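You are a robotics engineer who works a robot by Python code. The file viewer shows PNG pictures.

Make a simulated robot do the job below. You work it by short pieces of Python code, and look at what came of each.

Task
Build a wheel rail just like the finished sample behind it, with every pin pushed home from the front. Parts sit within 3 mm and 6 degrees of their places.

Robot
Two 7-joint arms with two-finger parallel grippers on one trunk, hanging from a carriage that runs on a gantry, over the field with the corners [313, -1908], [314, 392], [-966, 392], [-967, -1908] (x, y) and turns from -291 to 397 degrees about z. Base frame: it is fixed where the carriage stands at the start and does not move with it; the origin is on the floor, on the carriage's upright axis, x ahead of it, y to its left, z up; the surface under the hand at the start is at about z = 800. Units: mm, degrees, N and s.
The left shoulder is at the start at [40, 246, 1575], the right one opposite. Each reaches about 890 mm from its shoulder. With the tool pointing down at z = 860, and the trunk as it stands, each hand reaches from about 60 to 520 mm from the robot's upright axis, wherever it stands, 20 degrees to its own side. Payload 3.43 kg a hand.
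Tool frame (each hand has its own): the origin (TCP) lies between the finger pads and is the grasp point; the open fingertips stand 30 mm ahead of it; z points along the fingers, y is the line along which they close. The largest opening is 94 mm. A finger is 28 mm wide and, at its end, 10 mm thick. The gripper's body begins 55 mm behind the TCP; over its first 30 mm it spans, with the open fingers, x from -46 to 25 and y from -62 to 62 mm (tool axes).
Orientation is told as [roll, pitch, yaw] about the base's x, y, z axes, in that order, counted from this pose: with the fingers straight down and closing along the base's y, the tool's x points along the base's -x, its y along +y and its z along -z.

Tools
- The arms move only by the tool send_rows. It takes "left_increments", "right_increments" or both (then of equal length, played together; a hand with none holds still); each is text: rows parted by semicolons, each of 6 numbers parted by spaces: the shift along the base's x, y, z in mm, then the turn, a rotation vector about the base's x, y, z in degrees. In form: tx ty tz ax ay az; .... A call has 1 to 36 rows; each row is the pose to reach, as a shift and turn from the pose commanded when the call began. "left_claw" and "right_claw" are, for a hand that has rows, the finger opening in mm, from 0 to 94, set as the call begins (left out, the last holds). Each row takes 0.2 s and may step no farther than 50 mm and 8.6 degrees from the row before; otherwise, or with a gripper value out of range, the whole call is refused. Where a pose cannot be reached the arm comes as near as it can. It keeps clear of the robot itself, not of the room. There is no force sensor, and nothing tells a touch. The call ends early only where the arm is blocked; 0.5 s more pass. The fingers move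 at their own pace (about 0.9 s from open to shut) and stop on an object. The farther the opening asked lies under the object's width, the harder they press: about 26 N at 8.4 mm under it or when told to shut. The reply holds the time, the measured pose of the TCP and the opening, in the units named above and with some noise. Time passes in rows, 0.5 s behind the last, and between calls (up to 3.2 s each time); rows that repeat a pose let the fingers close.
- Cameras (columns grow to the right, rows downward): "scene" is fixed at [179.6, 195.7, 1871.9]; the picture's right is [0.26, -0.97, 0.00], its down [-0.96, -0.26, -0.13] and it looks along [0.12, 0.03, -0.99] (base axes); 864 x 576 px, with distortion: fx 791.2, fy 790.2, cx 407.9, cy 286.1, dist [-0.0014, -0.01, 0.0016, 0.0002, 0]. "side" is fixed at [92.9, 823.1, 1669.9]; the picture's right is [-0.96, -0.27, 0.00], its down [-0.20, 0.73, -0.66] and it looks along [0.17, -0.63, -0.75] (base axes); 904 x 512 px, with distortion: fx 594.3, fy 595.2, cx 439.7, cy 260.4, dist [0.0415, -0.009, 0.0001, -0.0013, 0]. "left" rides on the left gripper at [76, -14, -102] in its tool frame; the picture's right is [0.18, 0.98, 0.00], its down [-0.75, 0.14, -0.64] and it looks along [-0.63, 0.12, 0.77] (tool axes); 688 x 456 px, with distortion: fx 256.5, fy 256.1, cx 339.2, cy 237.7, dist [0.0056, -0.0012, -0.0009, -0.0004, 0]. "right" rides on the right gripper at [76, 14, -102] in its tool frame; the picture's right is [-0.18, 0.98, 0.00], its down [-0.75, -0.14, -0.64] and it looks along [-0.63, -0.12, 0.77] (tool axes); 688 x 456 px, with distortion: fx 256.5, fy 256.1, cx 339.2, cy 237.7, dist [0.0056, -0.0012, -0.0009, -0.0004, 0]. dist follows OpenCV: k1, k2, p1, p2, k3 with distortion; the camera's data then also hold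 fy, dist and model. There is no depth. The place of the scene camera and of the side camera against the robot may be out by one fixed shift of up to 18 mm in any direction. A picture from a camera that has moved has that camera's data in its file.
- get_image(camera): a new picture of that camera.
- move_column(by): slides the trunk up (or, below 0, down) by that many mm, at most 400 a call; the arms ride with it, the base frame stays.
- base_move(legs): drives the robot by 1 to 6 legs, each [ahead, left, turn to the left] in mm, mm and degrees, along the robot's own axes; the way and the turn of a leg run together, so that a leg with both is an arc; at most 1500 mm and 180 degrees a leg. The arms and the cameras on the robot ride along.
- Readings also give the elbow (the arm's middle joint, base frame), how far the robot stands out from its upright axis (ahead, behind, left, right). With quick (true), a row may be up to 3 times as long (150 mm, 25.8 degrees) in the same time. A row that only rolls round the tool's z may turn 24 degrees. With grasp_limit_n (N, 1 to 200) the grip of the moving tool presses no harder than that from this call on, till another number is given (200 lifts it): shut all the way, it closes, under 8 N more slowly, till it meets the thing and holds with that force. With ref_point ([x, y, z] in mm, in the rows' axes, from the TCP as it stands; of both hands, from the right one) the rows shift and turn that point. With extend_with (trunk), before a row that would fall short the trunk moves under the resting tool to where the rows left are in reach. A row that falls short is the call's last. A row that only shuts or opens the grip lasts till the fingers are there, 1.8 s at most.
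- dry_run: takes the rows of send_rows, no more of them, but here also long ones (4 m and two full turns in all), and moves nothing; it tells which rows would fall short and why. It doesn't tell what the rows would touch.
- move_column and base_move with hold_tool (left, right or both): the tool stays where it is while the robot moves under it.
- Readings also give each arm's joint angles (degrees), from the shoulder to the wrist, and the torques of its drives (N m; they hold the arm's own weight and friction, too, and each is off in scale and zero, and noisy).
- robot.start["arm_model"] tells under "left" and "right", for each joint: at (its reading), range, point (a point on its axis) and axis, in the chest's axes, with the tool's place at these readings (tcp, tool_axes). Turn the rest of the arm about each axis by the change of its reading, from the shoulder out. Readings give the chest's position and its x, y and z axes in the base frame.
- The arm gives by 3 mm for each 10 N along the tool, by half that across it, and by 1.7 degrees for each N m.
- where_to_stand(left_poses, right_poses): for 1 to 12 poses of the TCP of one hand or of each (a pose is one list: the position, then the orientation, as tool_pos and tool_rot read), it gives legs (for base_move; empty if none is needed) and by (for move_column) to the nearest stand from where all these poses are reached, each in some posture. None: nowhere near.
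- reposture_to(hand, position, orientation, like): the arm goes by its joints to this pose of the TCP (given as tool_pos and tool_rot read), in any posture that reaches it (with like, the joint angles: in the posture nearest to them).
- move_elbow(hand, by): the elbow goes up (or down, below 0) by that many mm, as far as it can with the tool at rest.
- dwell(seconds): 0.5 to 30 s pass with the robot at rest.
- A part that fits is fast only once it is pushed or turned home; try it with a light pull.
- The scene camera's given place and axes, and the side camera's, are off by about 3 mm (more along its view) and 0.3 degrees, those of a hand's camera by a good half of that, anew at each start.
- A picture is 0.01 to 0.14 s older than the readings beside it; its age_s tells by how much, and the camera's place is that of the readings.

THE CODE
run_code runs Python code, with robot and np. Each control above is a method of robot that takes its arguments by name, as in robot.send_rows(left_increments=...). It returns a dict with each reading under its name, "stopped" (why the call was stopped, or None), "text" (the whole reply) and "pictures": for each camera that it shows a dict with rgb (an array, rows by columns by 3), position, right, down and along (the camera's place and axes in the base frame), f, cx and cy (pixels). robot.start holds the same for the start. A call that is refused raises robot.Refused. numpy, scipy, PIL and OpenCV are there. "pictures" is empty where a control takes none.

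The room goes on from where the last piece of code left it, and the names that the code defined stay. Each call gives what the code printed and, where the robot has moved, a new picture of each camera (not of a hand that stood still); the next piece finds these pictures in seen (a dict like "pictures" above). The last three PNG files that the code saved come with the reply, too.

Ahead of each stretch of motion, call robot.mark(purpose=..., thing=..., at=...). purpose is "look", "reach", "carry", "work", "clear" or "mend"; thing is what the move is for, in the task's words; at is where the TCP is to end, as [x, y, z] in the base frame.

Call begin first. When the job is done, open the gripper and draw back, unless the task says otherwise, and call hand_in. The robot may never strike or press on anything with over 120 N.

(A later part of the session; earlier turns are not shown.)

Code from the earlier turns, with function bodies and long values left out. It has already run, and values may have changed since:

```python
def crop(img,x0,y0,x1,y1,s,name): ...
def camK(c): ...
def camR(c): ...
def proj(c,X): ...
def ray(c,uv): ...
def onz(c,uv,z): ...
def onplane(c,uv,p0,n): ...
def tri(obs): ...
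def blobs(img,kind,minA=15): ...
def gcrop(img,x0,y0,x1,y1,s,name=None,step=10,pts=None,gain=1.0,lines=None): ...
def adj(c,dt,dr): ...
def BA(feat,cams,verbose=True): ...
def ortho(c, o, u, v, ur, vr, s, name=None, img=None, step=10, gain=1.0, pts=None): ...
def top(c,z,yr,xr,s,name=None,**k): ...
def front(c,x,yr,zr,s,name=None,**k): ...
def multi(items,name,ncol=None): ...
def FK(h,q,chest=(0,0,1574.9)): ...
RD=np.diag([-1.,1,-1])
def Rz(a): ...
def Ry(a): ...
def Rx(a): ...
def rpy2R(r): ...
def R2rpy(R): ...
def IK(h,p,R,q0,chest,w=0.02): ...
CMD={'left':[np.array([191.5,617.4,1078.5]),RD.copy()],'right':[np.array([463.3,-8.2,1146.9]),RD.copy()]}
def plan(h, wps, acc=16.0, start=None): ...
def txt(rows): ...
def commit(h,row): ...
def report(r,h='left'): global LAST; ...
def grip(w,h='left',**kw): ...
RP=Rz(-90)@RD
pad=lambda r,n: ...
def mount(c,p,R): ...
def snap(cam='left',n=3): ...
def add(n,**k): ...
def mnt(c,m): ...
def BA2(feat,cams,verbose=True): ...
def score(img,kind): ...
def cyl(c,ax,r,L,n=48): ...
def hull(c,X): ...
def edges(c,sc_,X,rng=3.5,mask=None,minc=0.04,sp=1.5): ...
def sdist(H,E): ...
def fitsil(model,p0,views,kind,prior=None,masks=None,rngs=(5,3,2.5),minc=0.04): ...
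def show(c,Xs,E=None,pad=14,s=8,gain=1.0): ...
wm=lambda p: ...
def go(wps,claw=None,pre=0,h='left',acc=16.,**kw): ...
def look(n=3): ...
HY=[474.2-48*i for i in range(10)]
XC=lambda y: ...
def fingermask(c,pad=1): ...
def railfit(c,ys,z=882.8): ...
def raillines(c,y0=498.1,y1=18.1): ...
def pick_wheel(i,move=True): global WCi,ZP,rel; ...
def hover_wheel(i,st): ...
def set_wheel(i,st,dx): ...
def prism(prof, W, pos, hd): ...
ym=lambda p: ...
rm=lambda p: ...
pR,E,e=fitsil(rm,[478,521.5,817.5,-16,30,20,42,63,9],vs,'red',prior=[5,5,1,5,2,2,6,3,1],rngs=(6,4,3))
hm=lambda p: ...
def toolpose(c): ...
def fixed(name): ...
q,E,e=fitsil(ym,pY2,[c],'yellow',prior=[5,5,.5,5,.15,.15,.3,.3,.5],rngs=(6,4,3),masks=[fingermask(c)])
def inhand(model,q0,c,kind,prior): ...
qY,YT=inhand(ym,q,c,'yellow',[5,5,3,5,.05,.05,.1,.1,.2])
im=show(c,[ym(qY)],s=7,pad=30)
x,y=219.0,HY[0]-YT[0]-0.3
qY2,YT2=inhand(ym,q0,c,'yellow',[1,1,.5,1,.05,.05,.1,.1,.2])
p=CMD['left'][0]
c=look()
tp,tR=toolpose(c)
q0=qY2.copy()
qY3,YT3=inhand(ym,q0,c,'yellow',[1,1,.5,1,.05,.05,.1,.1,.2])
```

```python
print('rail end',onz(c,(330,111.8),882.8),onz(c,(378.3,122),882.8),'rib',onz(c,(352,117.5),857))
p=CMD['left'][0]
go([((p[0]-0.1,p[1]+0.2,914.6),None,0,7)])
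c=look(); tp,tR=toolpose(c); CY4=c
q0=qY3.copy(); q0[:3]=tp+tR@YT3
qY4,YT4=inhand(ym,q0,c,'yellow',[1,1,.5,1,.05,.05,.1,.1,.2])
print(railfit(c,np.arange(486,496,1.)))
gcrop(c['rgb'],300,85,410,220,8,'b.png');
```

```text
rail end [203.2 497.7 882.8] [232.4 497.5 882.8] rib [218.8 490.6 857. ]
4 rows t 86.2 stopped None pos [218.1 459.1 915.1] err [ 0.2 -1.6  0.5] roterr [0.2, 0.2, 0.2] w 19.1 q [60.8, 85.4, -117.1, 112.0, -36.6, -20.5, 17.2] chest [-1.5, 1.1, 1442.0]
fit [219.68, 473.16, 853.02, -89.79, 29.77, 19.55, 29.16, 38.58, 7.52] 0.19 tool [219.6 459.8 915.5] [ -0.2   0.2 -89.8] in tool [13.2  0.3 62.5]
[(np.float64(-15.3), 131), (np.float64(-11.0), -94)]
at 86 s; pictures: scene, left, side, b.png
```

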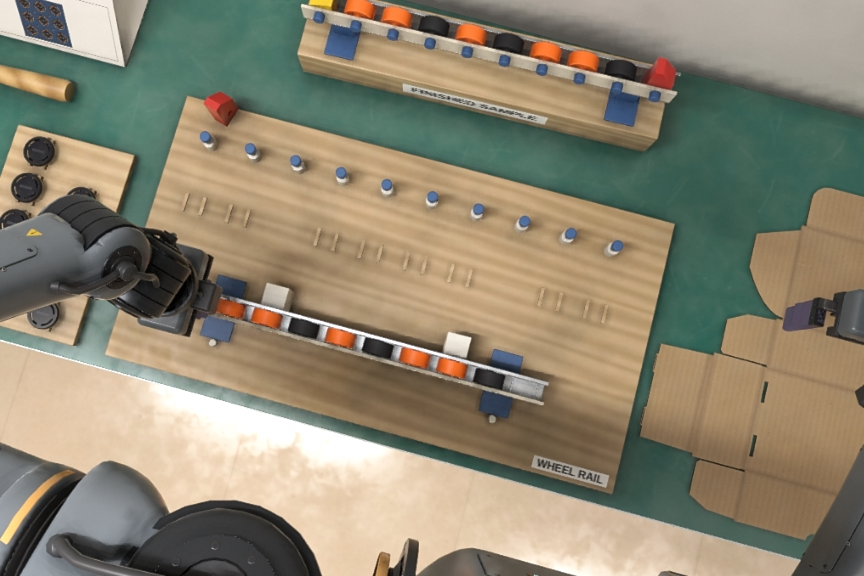

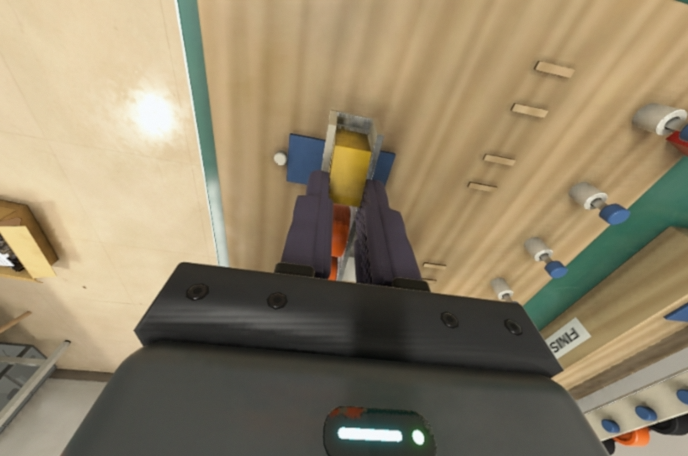

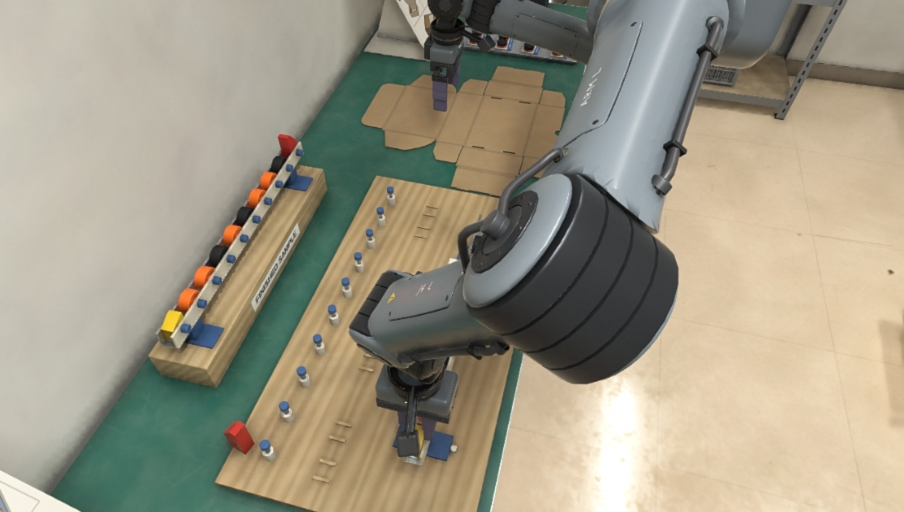

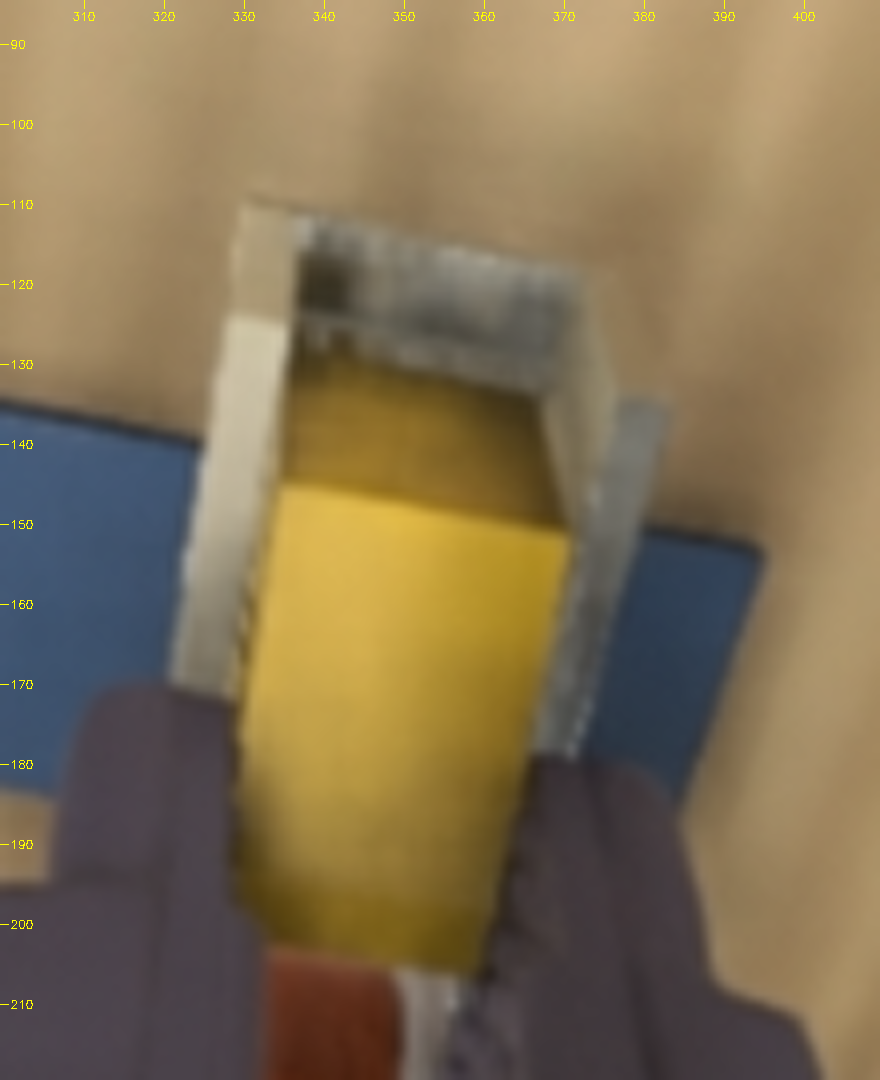

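```python
print('rail end',onz(c,(327.8,123.7),882.8),onz(c,(383.5,134.7),882.8))
robot.mark(purpose='clear',thing='yellow end block',at=CMD['left'][0].tolist())
grip(32); c=look(); CY5=c
tp,tR=toolpose(c)
ymt=lambda p:(prism([(-14.88,0),(14.88,0),(14.88,38.58),(7.36,38.58),(-14.88,29.16)],19.65,np.zeros(3),0)@Ry(p[4]).T)@Rz(p[3]).T+p[:3]
for k in(CY4,CY5):
    tp,tR=toolpose(k)
    q,E,e=fitsil(ymt,np.r_[tp+tR@YT4,-90,0],[k],'yellow',prior=[1,1,1,1,2],rngs=(4,3,2.5),masks=[fingermask(k)]); print(np.round(q,2).tolist(),tR.T@(q[:3]-tp))
multi([gcrop(k['rgb'],310,100,400,220,8) for k in(CY4,CY5)],'a.png')
S3=fixed('scene')
q,E,e=fitsil(rm,pR,[S3],'red',prior=[5,5,.1,5,.1,.1,.1,.1,.1]); print('red now',q[:4],e)
```

```text
rail end [204.2 498.  882.8] [233.4 498.1 882.8]
t 86.9 stopped None pos [218.9 459.5 913.9] err [ 1.  -1.2 -0.7] roterr [0.2, 0.1, 0.2] w 32.4 q [60.7, 85.3, -117.2, 112.0, -36.3, -20.6, 17.1] chest [-1.5, 0.9, 1441.8]
[219.72, 473.03, 852.63, -89.84, 0.12] [13.1  0.4 62.9]
[219.33, 472.58, 851.92, -90.45, 0.64] [13.1  1.5 62.7]
red now [477.7 522.2 817.7 -15.6] 0.09036584749751198
at 87 s; pictures: scene, left, side, a.png
```

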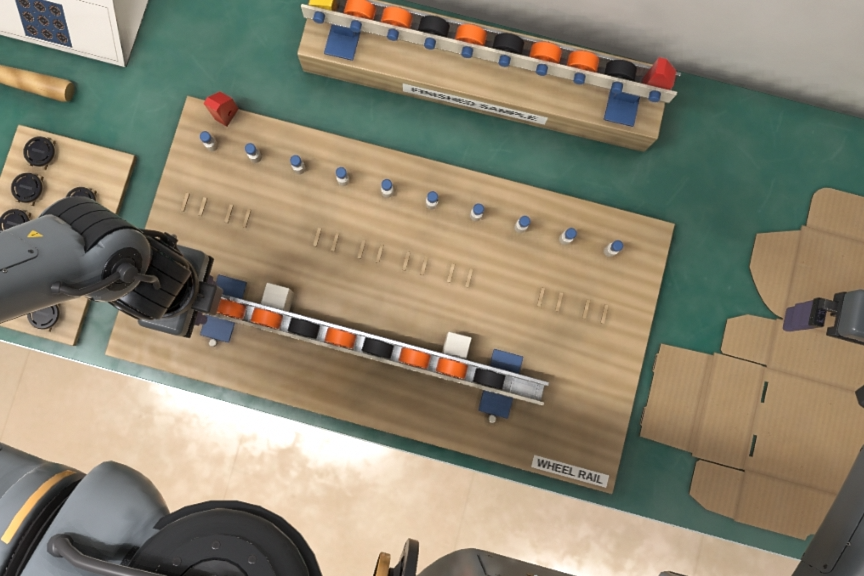

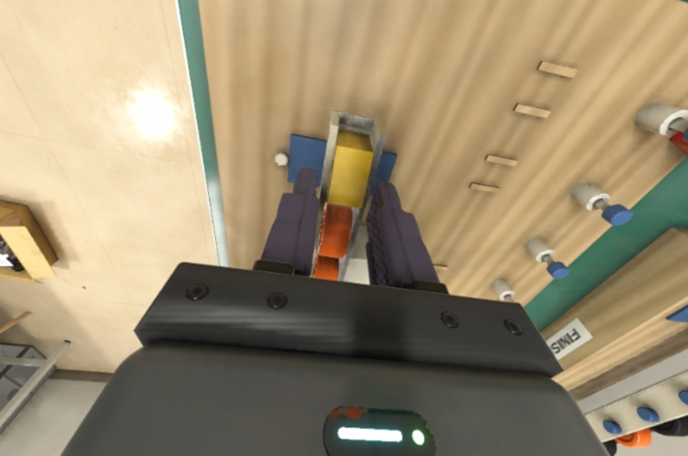

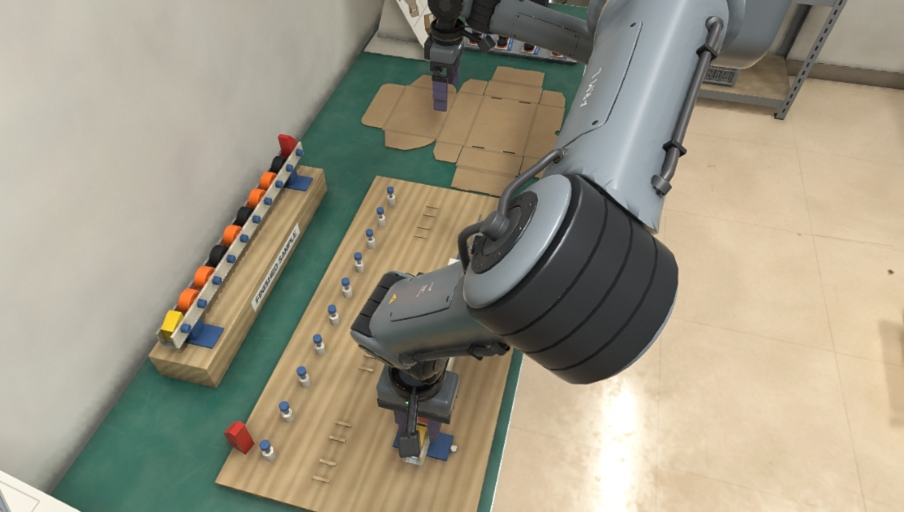

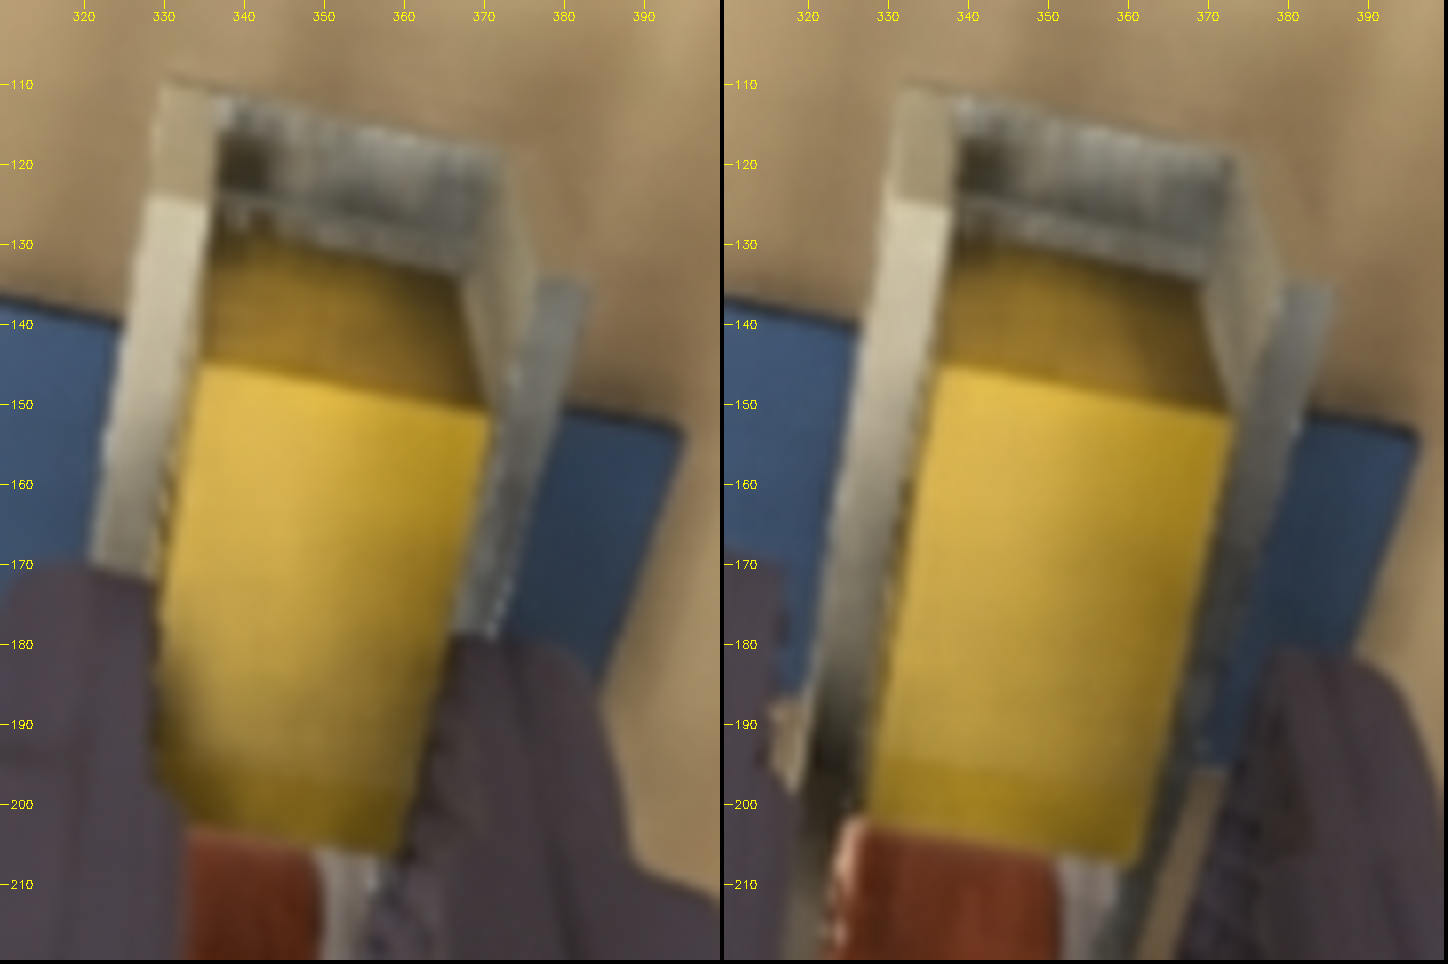

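```python
p=CMD['left'][0]; tgt=np.array([477.5,522.1,886]); RR=Rz(-15)@RD
robot.mark(purpose='reach',thing='red end block',at=tgt.tolist())
go([((p[0],p[1],950),None,18,30),((tgt[0],tgt[1],945),RR,20,45),((tgt[0],tgt[1],921),None,0,20)],claw=34)
c=look()
qR,RT=inhand(rm,pR,c,'red',[5,5,1,5,.05,.05,.1,.1,.2])
multi([show(c,[rm(qR)],s=7,pad=30)],'a.png')
```

```text
15 rows t 90.4 stopped None pos [477.8 523.  921.2] err [0.3 0.9 0.2] roterr [-0.29, 0.08, -0.2] w 34.4 q [68.3, 54.7, -105.6, 59.6, -54.8, 5.4, 83.1] chest [-0.9, -0.1, 1438.7]
fit [476.62, 521.82, 815.8, -14.96, 29.69, 19.48, 39.92, 63.85, 9.55] 0.1 tool [478.3 523.9 920.3] [ -0.4  -0.  -15.1] in tool [  1.1  -1.8 104.5]
at 90 s; pictures: scene, left, side, a.png
```

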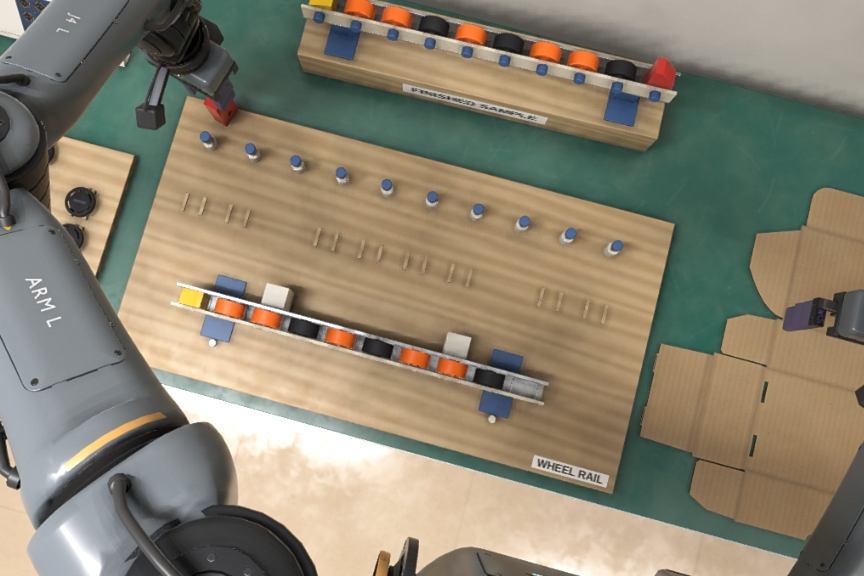

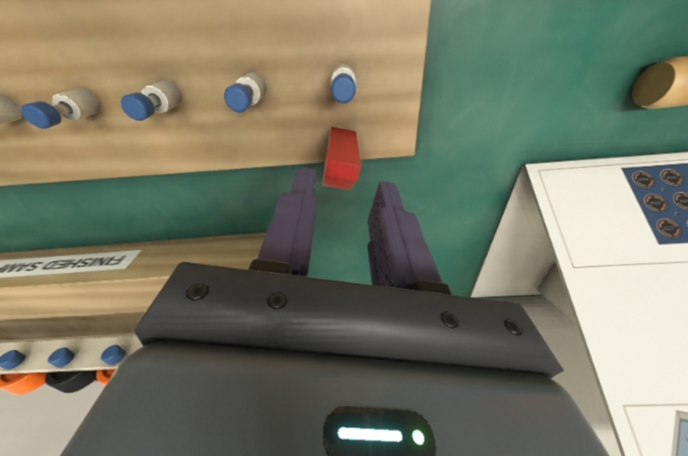

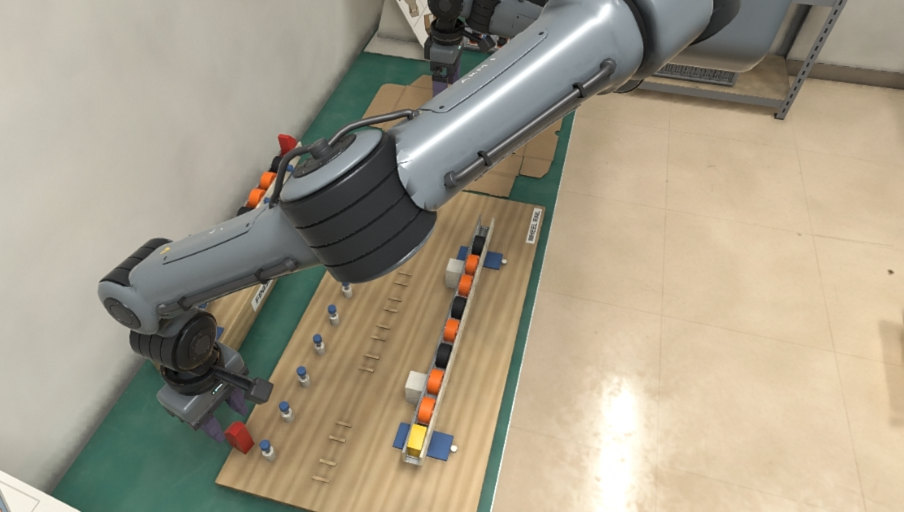

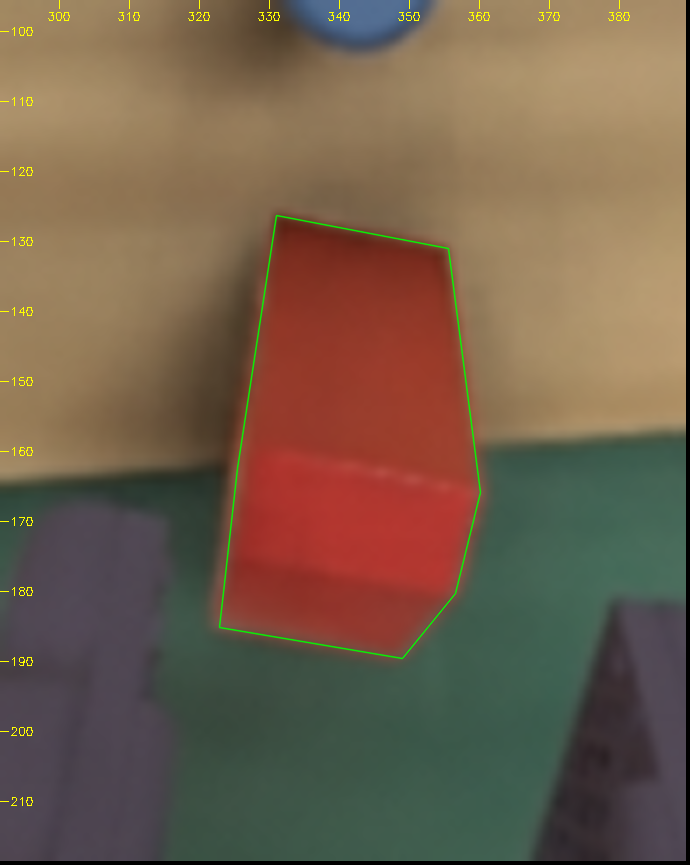

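```python
p=CMD['left'][0]; tp,tR=toolpose(c); d=qR[:3]-tp; print(d)
go([((p[0]+0.8*d[0],p[1]+0.8*d[1],910),None,6,12),((p[0]+0.8*d[0],p[1]+0.8*d[1],885),None,0,12)])
c=look(); qR,RT=inhand(rm,qR,c,'red',[5,5,2,5,.05,.05,.1,.1,.2]); im=show(c,[rm(qR)],s=7,pad=20)
assert abs(RT[1])<2.5 and abs(RT[0])<3
r=grip(0); assert 18<r['left_width']<21
ZR=r['left_tool_pos'][2]
p=CMD['left'][0]; x,y=XC(HY[9])-0.3,HY[9]-RT[0]
robot.mark(purpose='carry',thing='red end block',at=[x,y,923])
go([((p[0],p[1],978),None,45,35),((x,y,978),RP,20,42),((x,y,886.5+RT[2]),None,0,14)])
c=look(); tp,tR=toolpose(c)
q0=qR.copy(); q0[:3]=tp+tR@[RT[0],0,RT[2]]; q0[3]=-90
qR2,RT2=inhand(rm,q0,c,'red',[1,1,.5,1,.05,.05,.1,.1,.2])
print(railfit(c,np.arange(50,85,1.)))
multi([im,gcrop(c['rgb'],300,90,410,250,7,lines=raillines(c)+[np.vstack([hull(c,rm(qR2))]*2)]),gcrop(c['rgb'],300,90,410,250,7)],'a.png')
```

```text
[  -1.7   -2.1 -104.5]
4 rows t 91.6 stopped None pos [476.6 521.4 885.1] err [0.4 1.  0.1] roterr [-0.29, 0.08, -0.2] w 34.4 q [64.4, 50.1, -107.5, 52.8, -50.1, 8.0, 82.9] chest [0.6, 0.5, 1440.5]
fit [476.24, 523.17, 816.09, -11.94, 29.69, 18.96, 39.92, 63.84, 9.55] 0.26 tool [477.  521.3 884.8] [ -0.3   0.2 -15.2] in tool [ 1.1  1.9 68.7]
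t 92.3 stopped None pos [476.8 521.2 885.1] err [0.6 0.8 0.1] roterr [0.37, 0.21, -0.2] w 19.3 q [64.5, 49.9, -107.6, 52.9, -50.3, 7.5, 83.1] chest [0.6, 0.5, 1440.5]
20 rows t 96.7 stopped None pos [221.4  40.4 955.8] err [ 3.1 -0.7  0.6] roterr [0.0, 0.1, -0.1] w 19.3 q [70.9, 9.9, -118.6, 116.8, -69.4, -30.8, 106.0] chest [1.0, -0.6, 1438.6]
fit [219.07, 42.43, 886.88, -89.65, 29.69, 18.96, 39.93, 63.84, 9.55] 0.11 tool [218.8  41.1 955.6] [ -0.1   0.1 -90.1] in tool [ 1.1  0.4 68.7]
[(np.float64(-15.8), 104), (np.float64(-11.7), -125)]
at 97 s; pictures: scene, left, side
```

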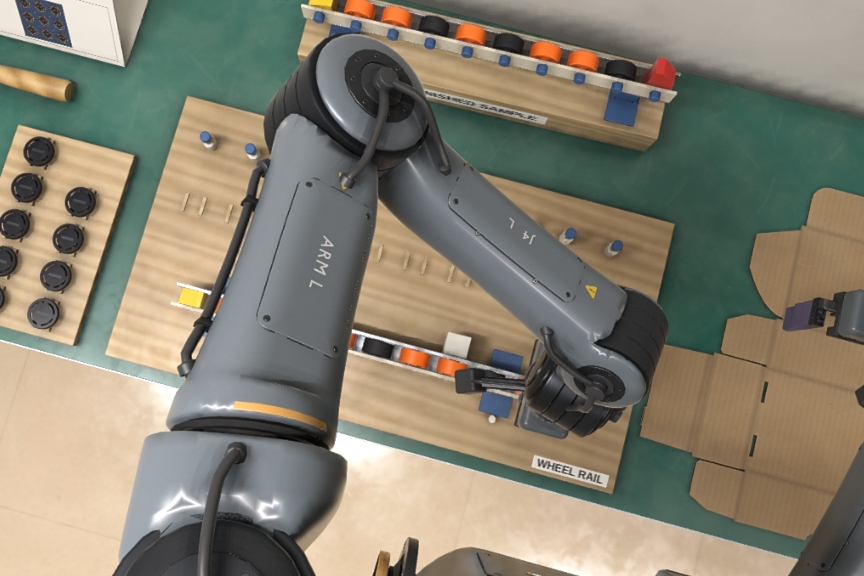

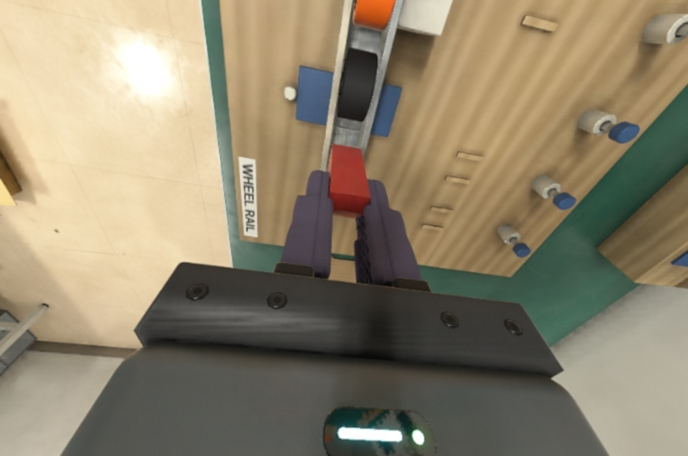

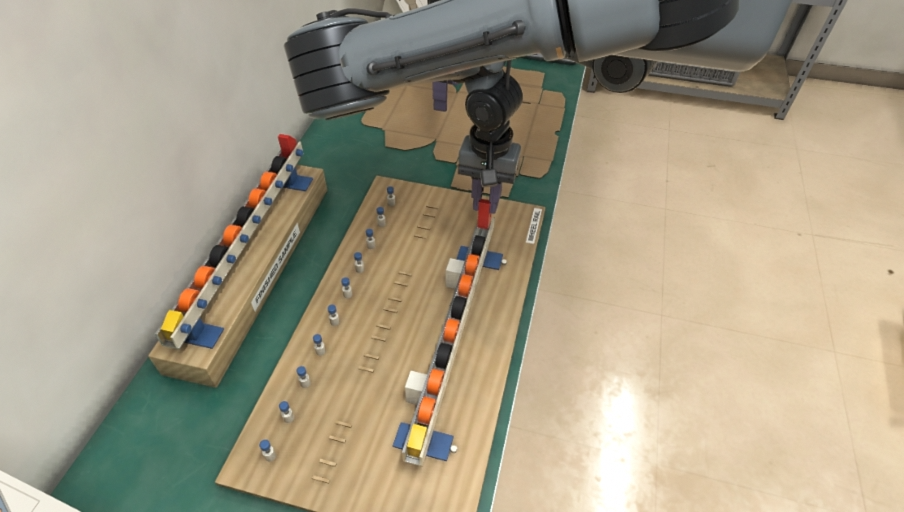

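```python
multi([gcrop(c['rgb'],310,100,390,225,8,lines=raillines(c)+[np.vstack([hull(c,rm(qR2))]*2)],gain=1.2),gcrop(c['rgb'],310,100,390,225,8,gain=1.2)],'r1.png')
qw,E,e=fitsil(wm,[218.5,HY[8],875,18.7,17.7],[c],'black',prior=[3,3,.2,.05,.05]);print('wheel 8',qw,e)
```

```text
wheel 8 [217.   90.5 875.   18.7  18.5] 0.14414689986708024
at 97 s; pictures: r1.png
```

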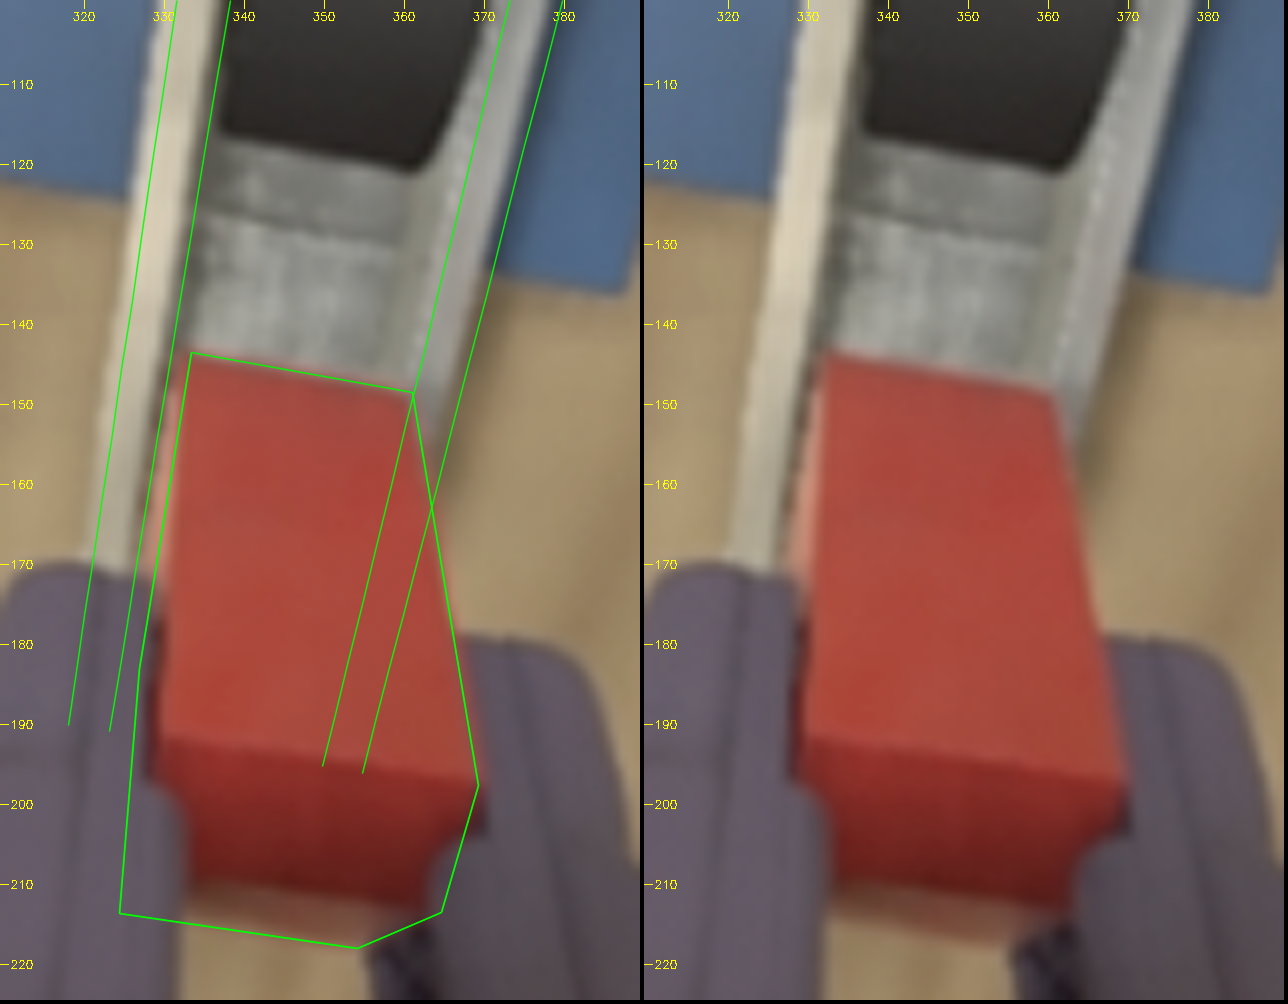

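```python
print(onz(c,(332,143.3),886.9),onz(c,(361.3,148.7),886.9),'rib',onz(c,(346,128.5),856))
p=CMD['left'][0]
go([((p[0]-1.2,p[1],p[2]-1.2),None,1,4),((p[0]-1.2,p[1],p[2]-9),None,0,5)])
c=look(); tp,tR=toolpose(c); print('tool',tp,'block',tp+tR@[RT2[0],0,RT2[2]])
print(railfit(c,np.arange(50,85,1.)))
qw,E,e=fitsil(wm,[218.5,HY[8],875,18.7,17.7],[c],'black',prior=[3,3,.2,.05,.05]);print('wheel 8',qw,e)
gcrop(c['rgb'],310,100,390,225,8,'r2.png',gain=1.2);
```

```text
[208.6  57.3 886.9] [228.7  57.3 886.9] rib [218.3  59.2 856. ]
3 rows t 97.6 stopped None pos [219.2  41.  949. ] err [ 2.1 -0.1  2.8] roterr [0.2, 0.4, 0.0] w 19.3 q [70.3, 9.9, -118.9, 116.1, -69.0, -31.0, 105.3] chest [1.2, -0.5, 1438.9]
tool [217.8  41.5 951. ] block [217.3  43.  882.2]
[(np.float64(-15.3), 100), (np.float64(-11.0), -115)]
wheel 8 [217.7  90.4 875.   18.7  18.3] 0.16539506756095834
at 98 s; pictures: scene, left, side, r2.png
```

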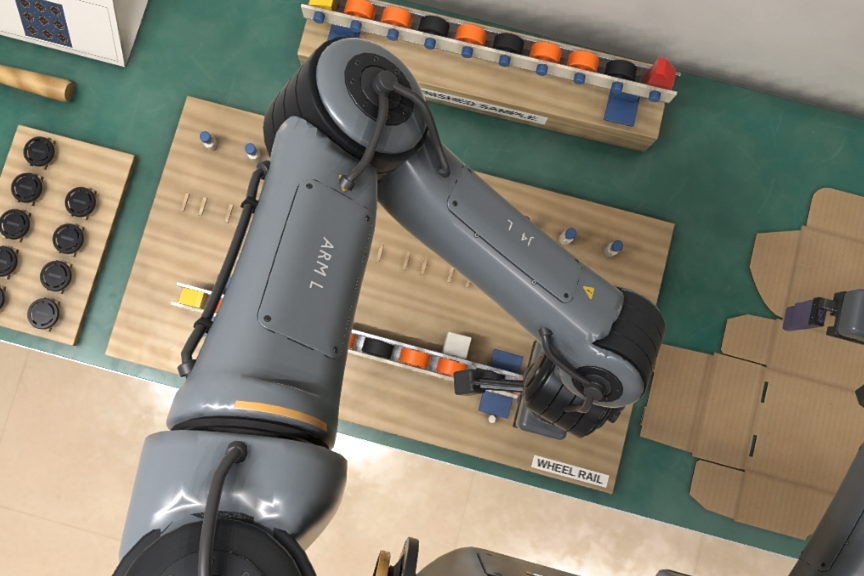

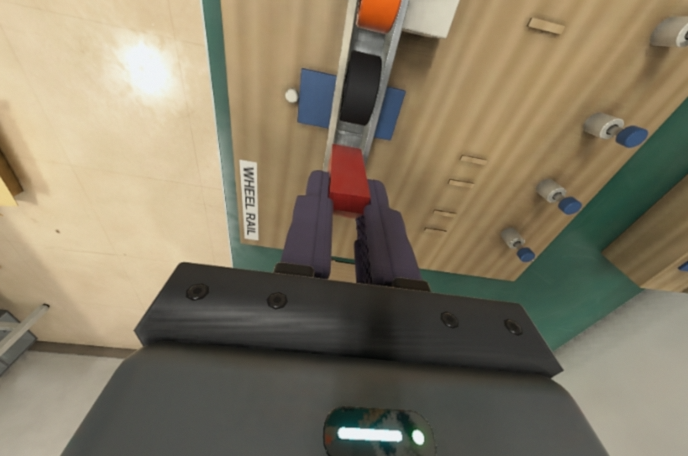

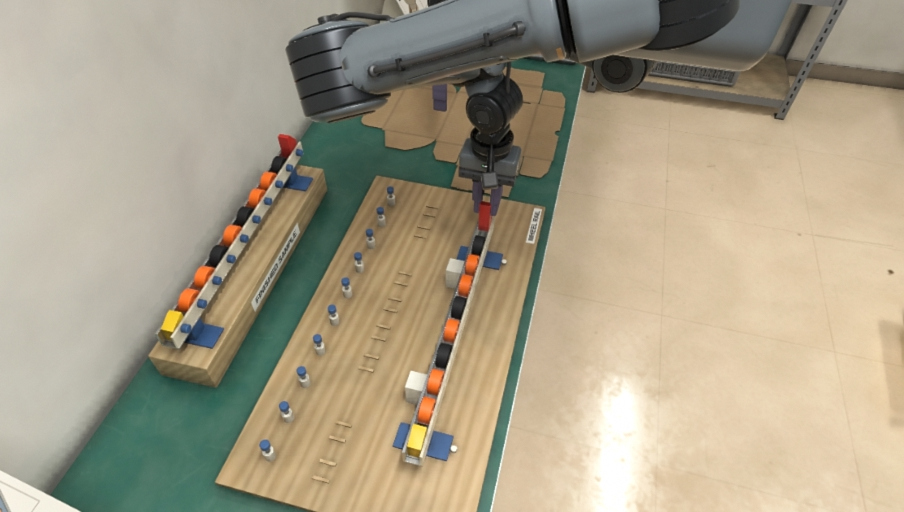

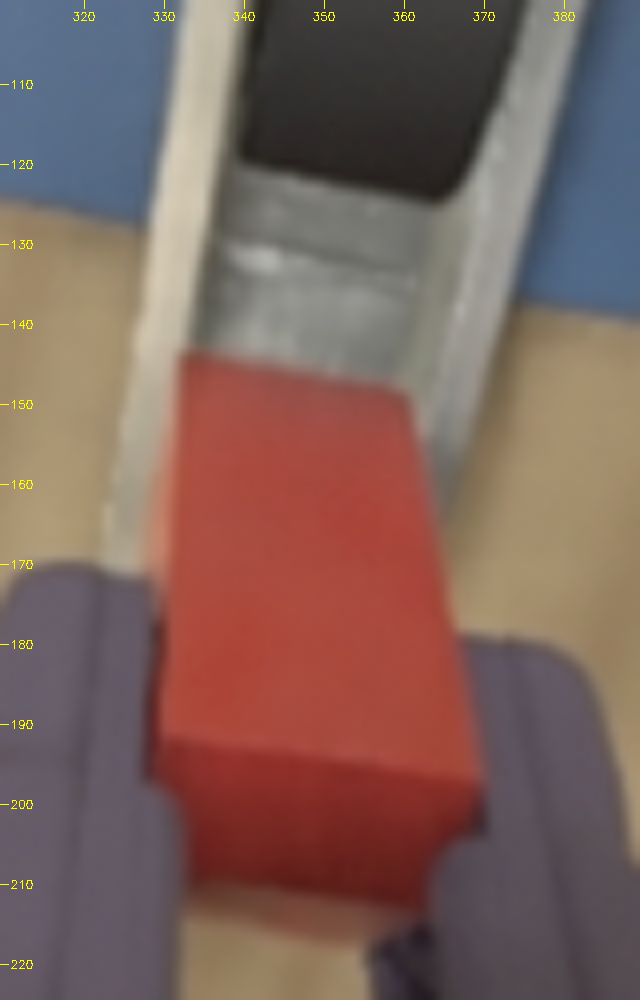

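```python
p=CMD['left'][0]
robot.mark(purpose='mend',thing='red end block',at=[p[0]+.7,p[1],p[2]-1])
rows=np.array([[0.2,-.1,3,0,0,0],[0.7,-.3,3.5,0,0,0],[0.7,-.3,1.5,0,0,0],[0.7,-.3,-1,0,0,0]])
def send(rows,h='left',**kw):
    rows=np.array(rows,float)
    r=robot.send_rows(**{h+'_increments':txt(rows)},**kw); commit(h,rows[-1]); report(r,h)
    if r['stopped']: print(r['text']); raise RuntimeError('stopped')
    return r
send(rows)
c=look(); tp,tR=toolpose(c); print('tool',tp,'block',tp+tR@[RT2[0],0,RT2[2]])
print(railfit(c,np.arange(60,85,1.)))
qw,E,e=fitsil(wm,[218.5,HY[8],875,18.7,17.7],[c],'black',prior=[3,3,.2,.05,.05]);print('wheel 8',qw,e)
gcrop(c['rgb'],310,100,390,225,8,'r2.png',gain=1.2);
```

```text
t 98.5 stopped None pos [219.3  41.  949. ] err [1.5 0.2 3.8] roterr [0.2, 0.4, 0.0] w 19.3 q [70.2, 9.9, -118.8, 116.1, -69.0, -31.0, 105.2] chest [1.2, -0.5, 1438.8]
tool [217.9  41.5 950.9] block [217.4  42.9 882.1]
[(np.float64(-15.3), 114), (np.float64(-11.0), -125)]
wheel 8 [217.7  90.4 875.   18.7  18.3] 0.15270523407704822
at 99 s; pictures: scene, side, r2.png
```

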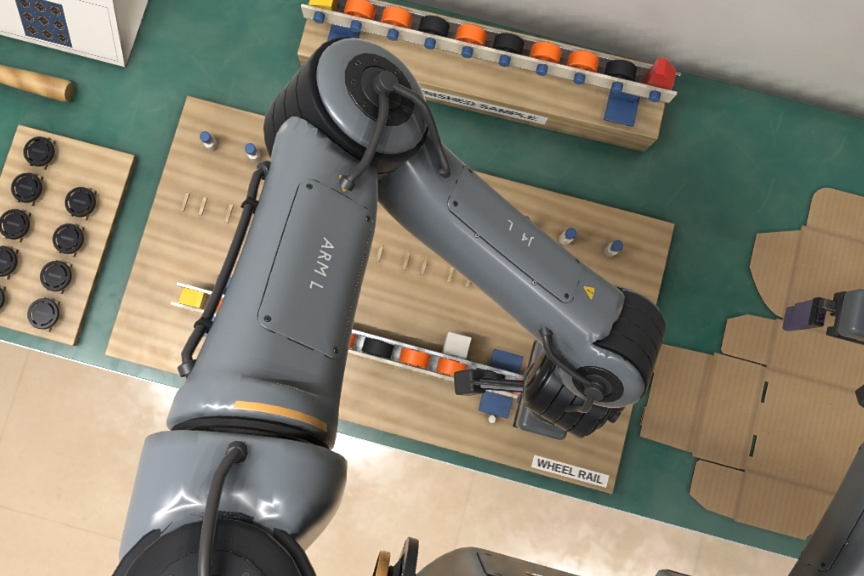

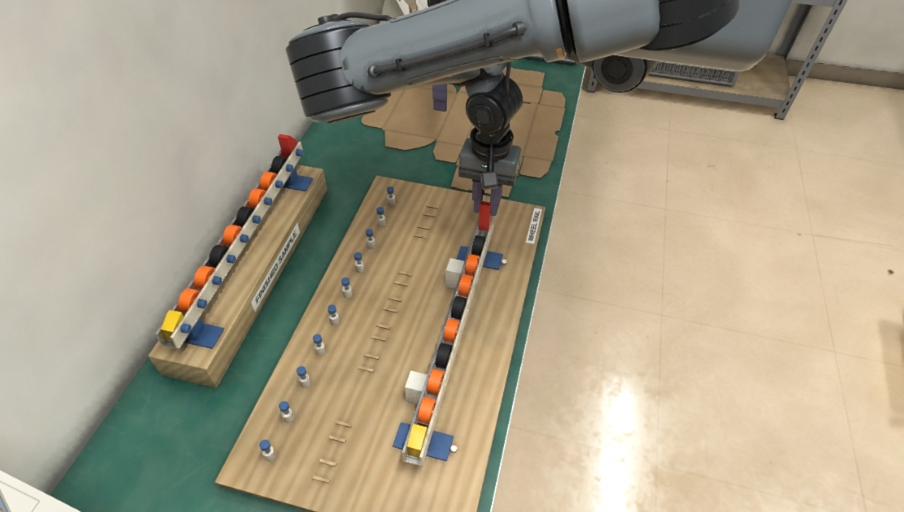

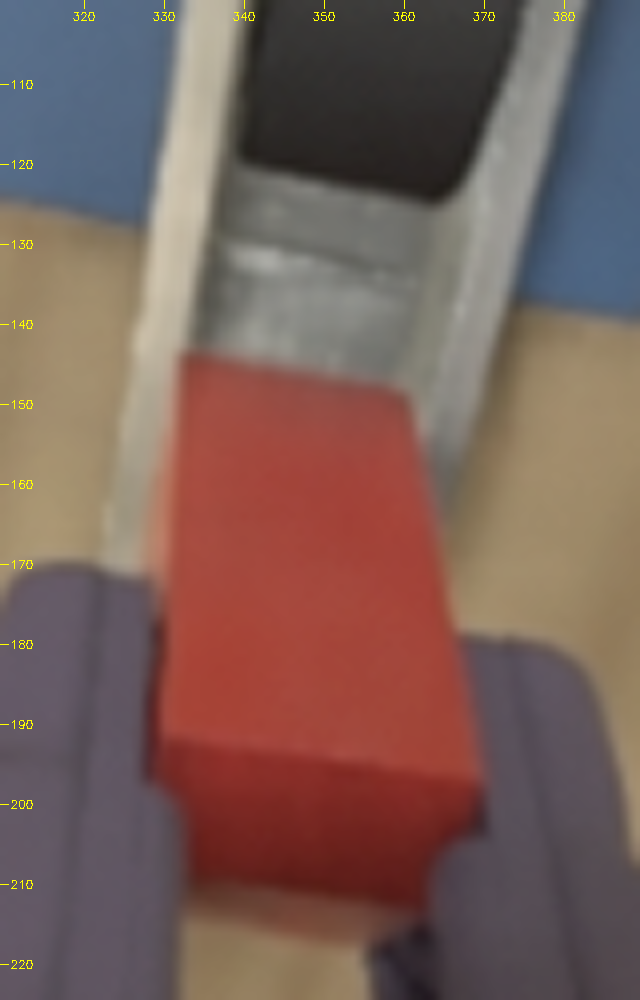

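```python
p=CMD['left'][0]; print(p)
send([[0,0,5,0,0,0],[0,0,953.3-p[2],0,0,0]])
def redcheck():
    global c
    c=look(); tp,tR=toolpose(c); b=tp+tR@[RT2[0],0,RT2[2]]; rf=railfit(c,np.arange(60,85,1.))
    qw,E,e=fitsil(wm,[218.5,HY[8],875,18.7,17.7],[c],'black',prior=[3,3,.2,.05,.05])
    a,b2=onz(c,(332,143.3),b[2]),onz(c,(361.3,148.7),b[2])
    print('block',b,'corners',a,b2,'dx',round(XC(60)+(rf[0][0]+rf[1][0]+25.2)/2-(a[0]+b2[0])/2,2),'dy',round(qw[1]-48-b[1],2))
    gcrop(c['rgb'],310,100,390,225,8,'r2.png',gain=1.2);
redcheck()
```

```text
[217.8  40.8 945.2]
t 99.4 stopped None pos [217.3  40.5 954.8] err [-0.5 -0.3  1.5] roterr [0.2, 0.1, 0.0] w 19.3 q [70.5, 9.9, -118.5, 116.8, -69.6, -31.1, 106.0] chest [1.0, -0.7, 1438.5]
block [218.6  42.2 885.1] corners [208.5  57.  885.1] [228.6  57.  885.1] dx 0.48 dy 0.32
at 99 s; pictures: scene, left, side, r2.png
```

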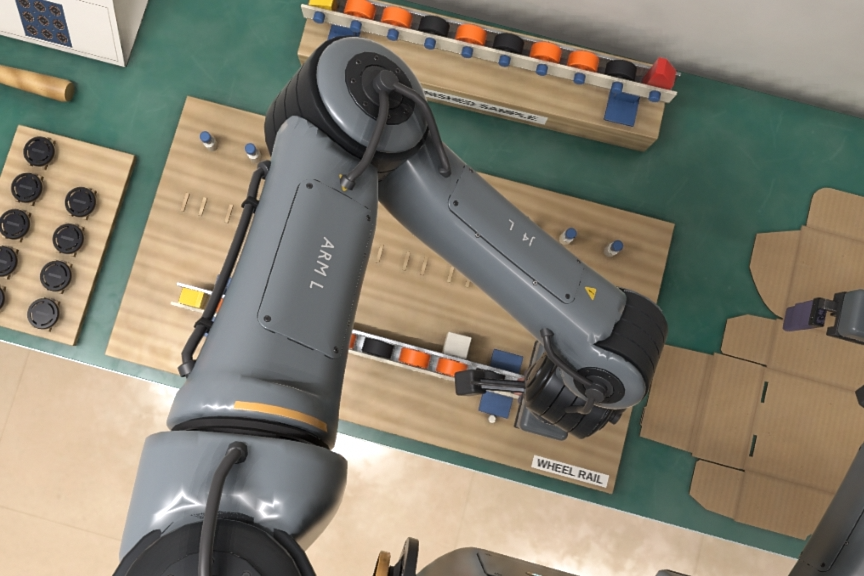

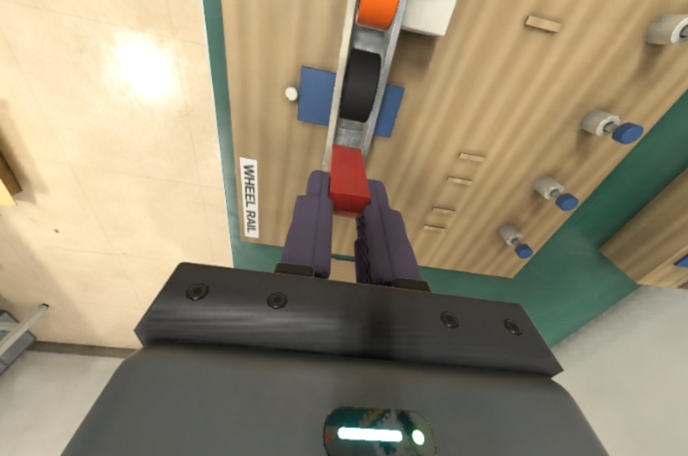

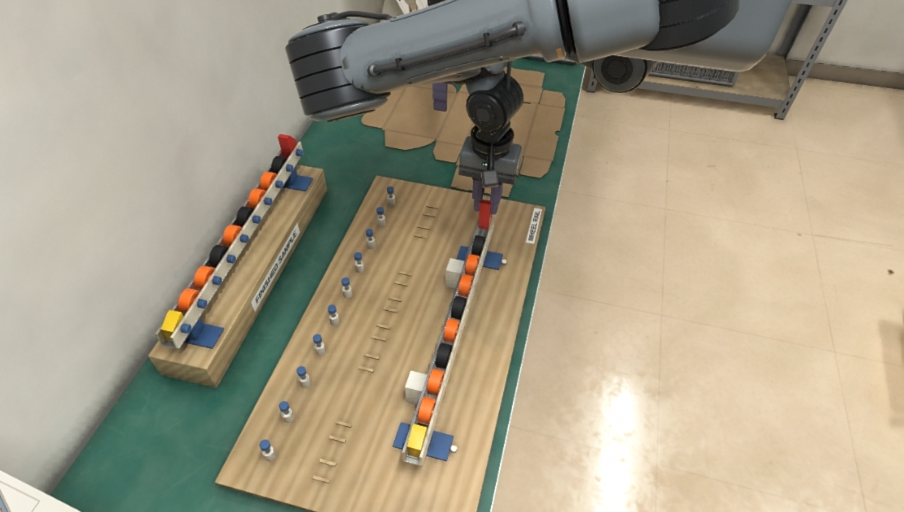

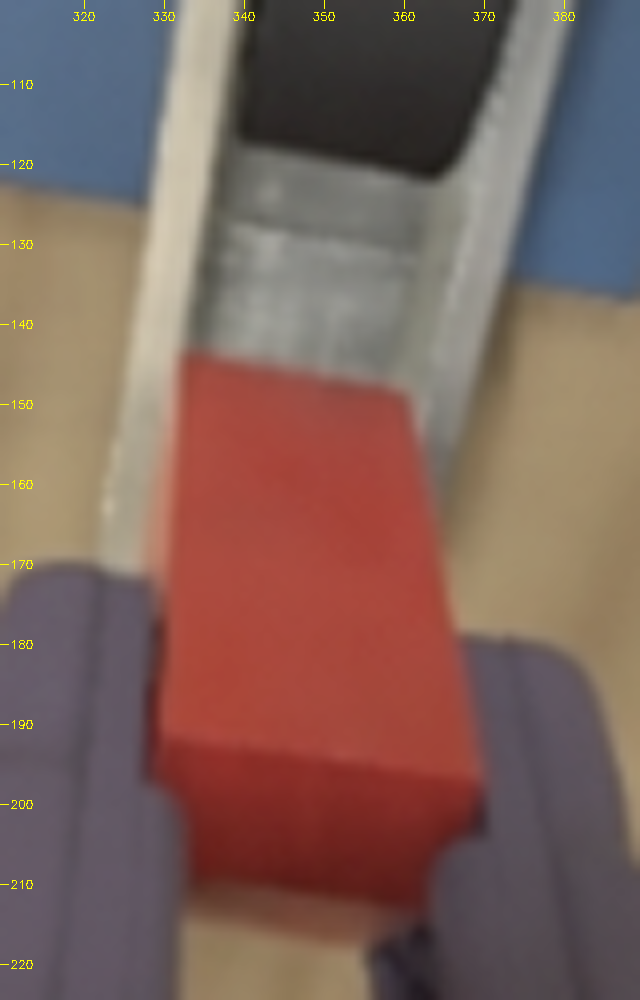

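```python
send([[0.55,0.2,-0.5,0,0,0],[0.55,0.2,-3.5,0,0,0],[0.55,0.2,-7.5,0,0,0]])
redcheck()
```

```text
t 100.2 stopped None pos [218.4  40.7 946.7] err [ 0.  -0.3  0.9] roterr [0.2, 0.1, 0.0] w 19.3 q [69.8, 10.0, -119.0, 115.5, -68.6, -31.5, 104.6] chest [1.0, -0.7, 1438.5]
block [220.2  42.2 878.8] corners [210.1  57.  878.8] [230.2  57.1 878.8] dx -0.36 dy 0.08
at 100 s; pictures: scene, left, side, r2.png
```

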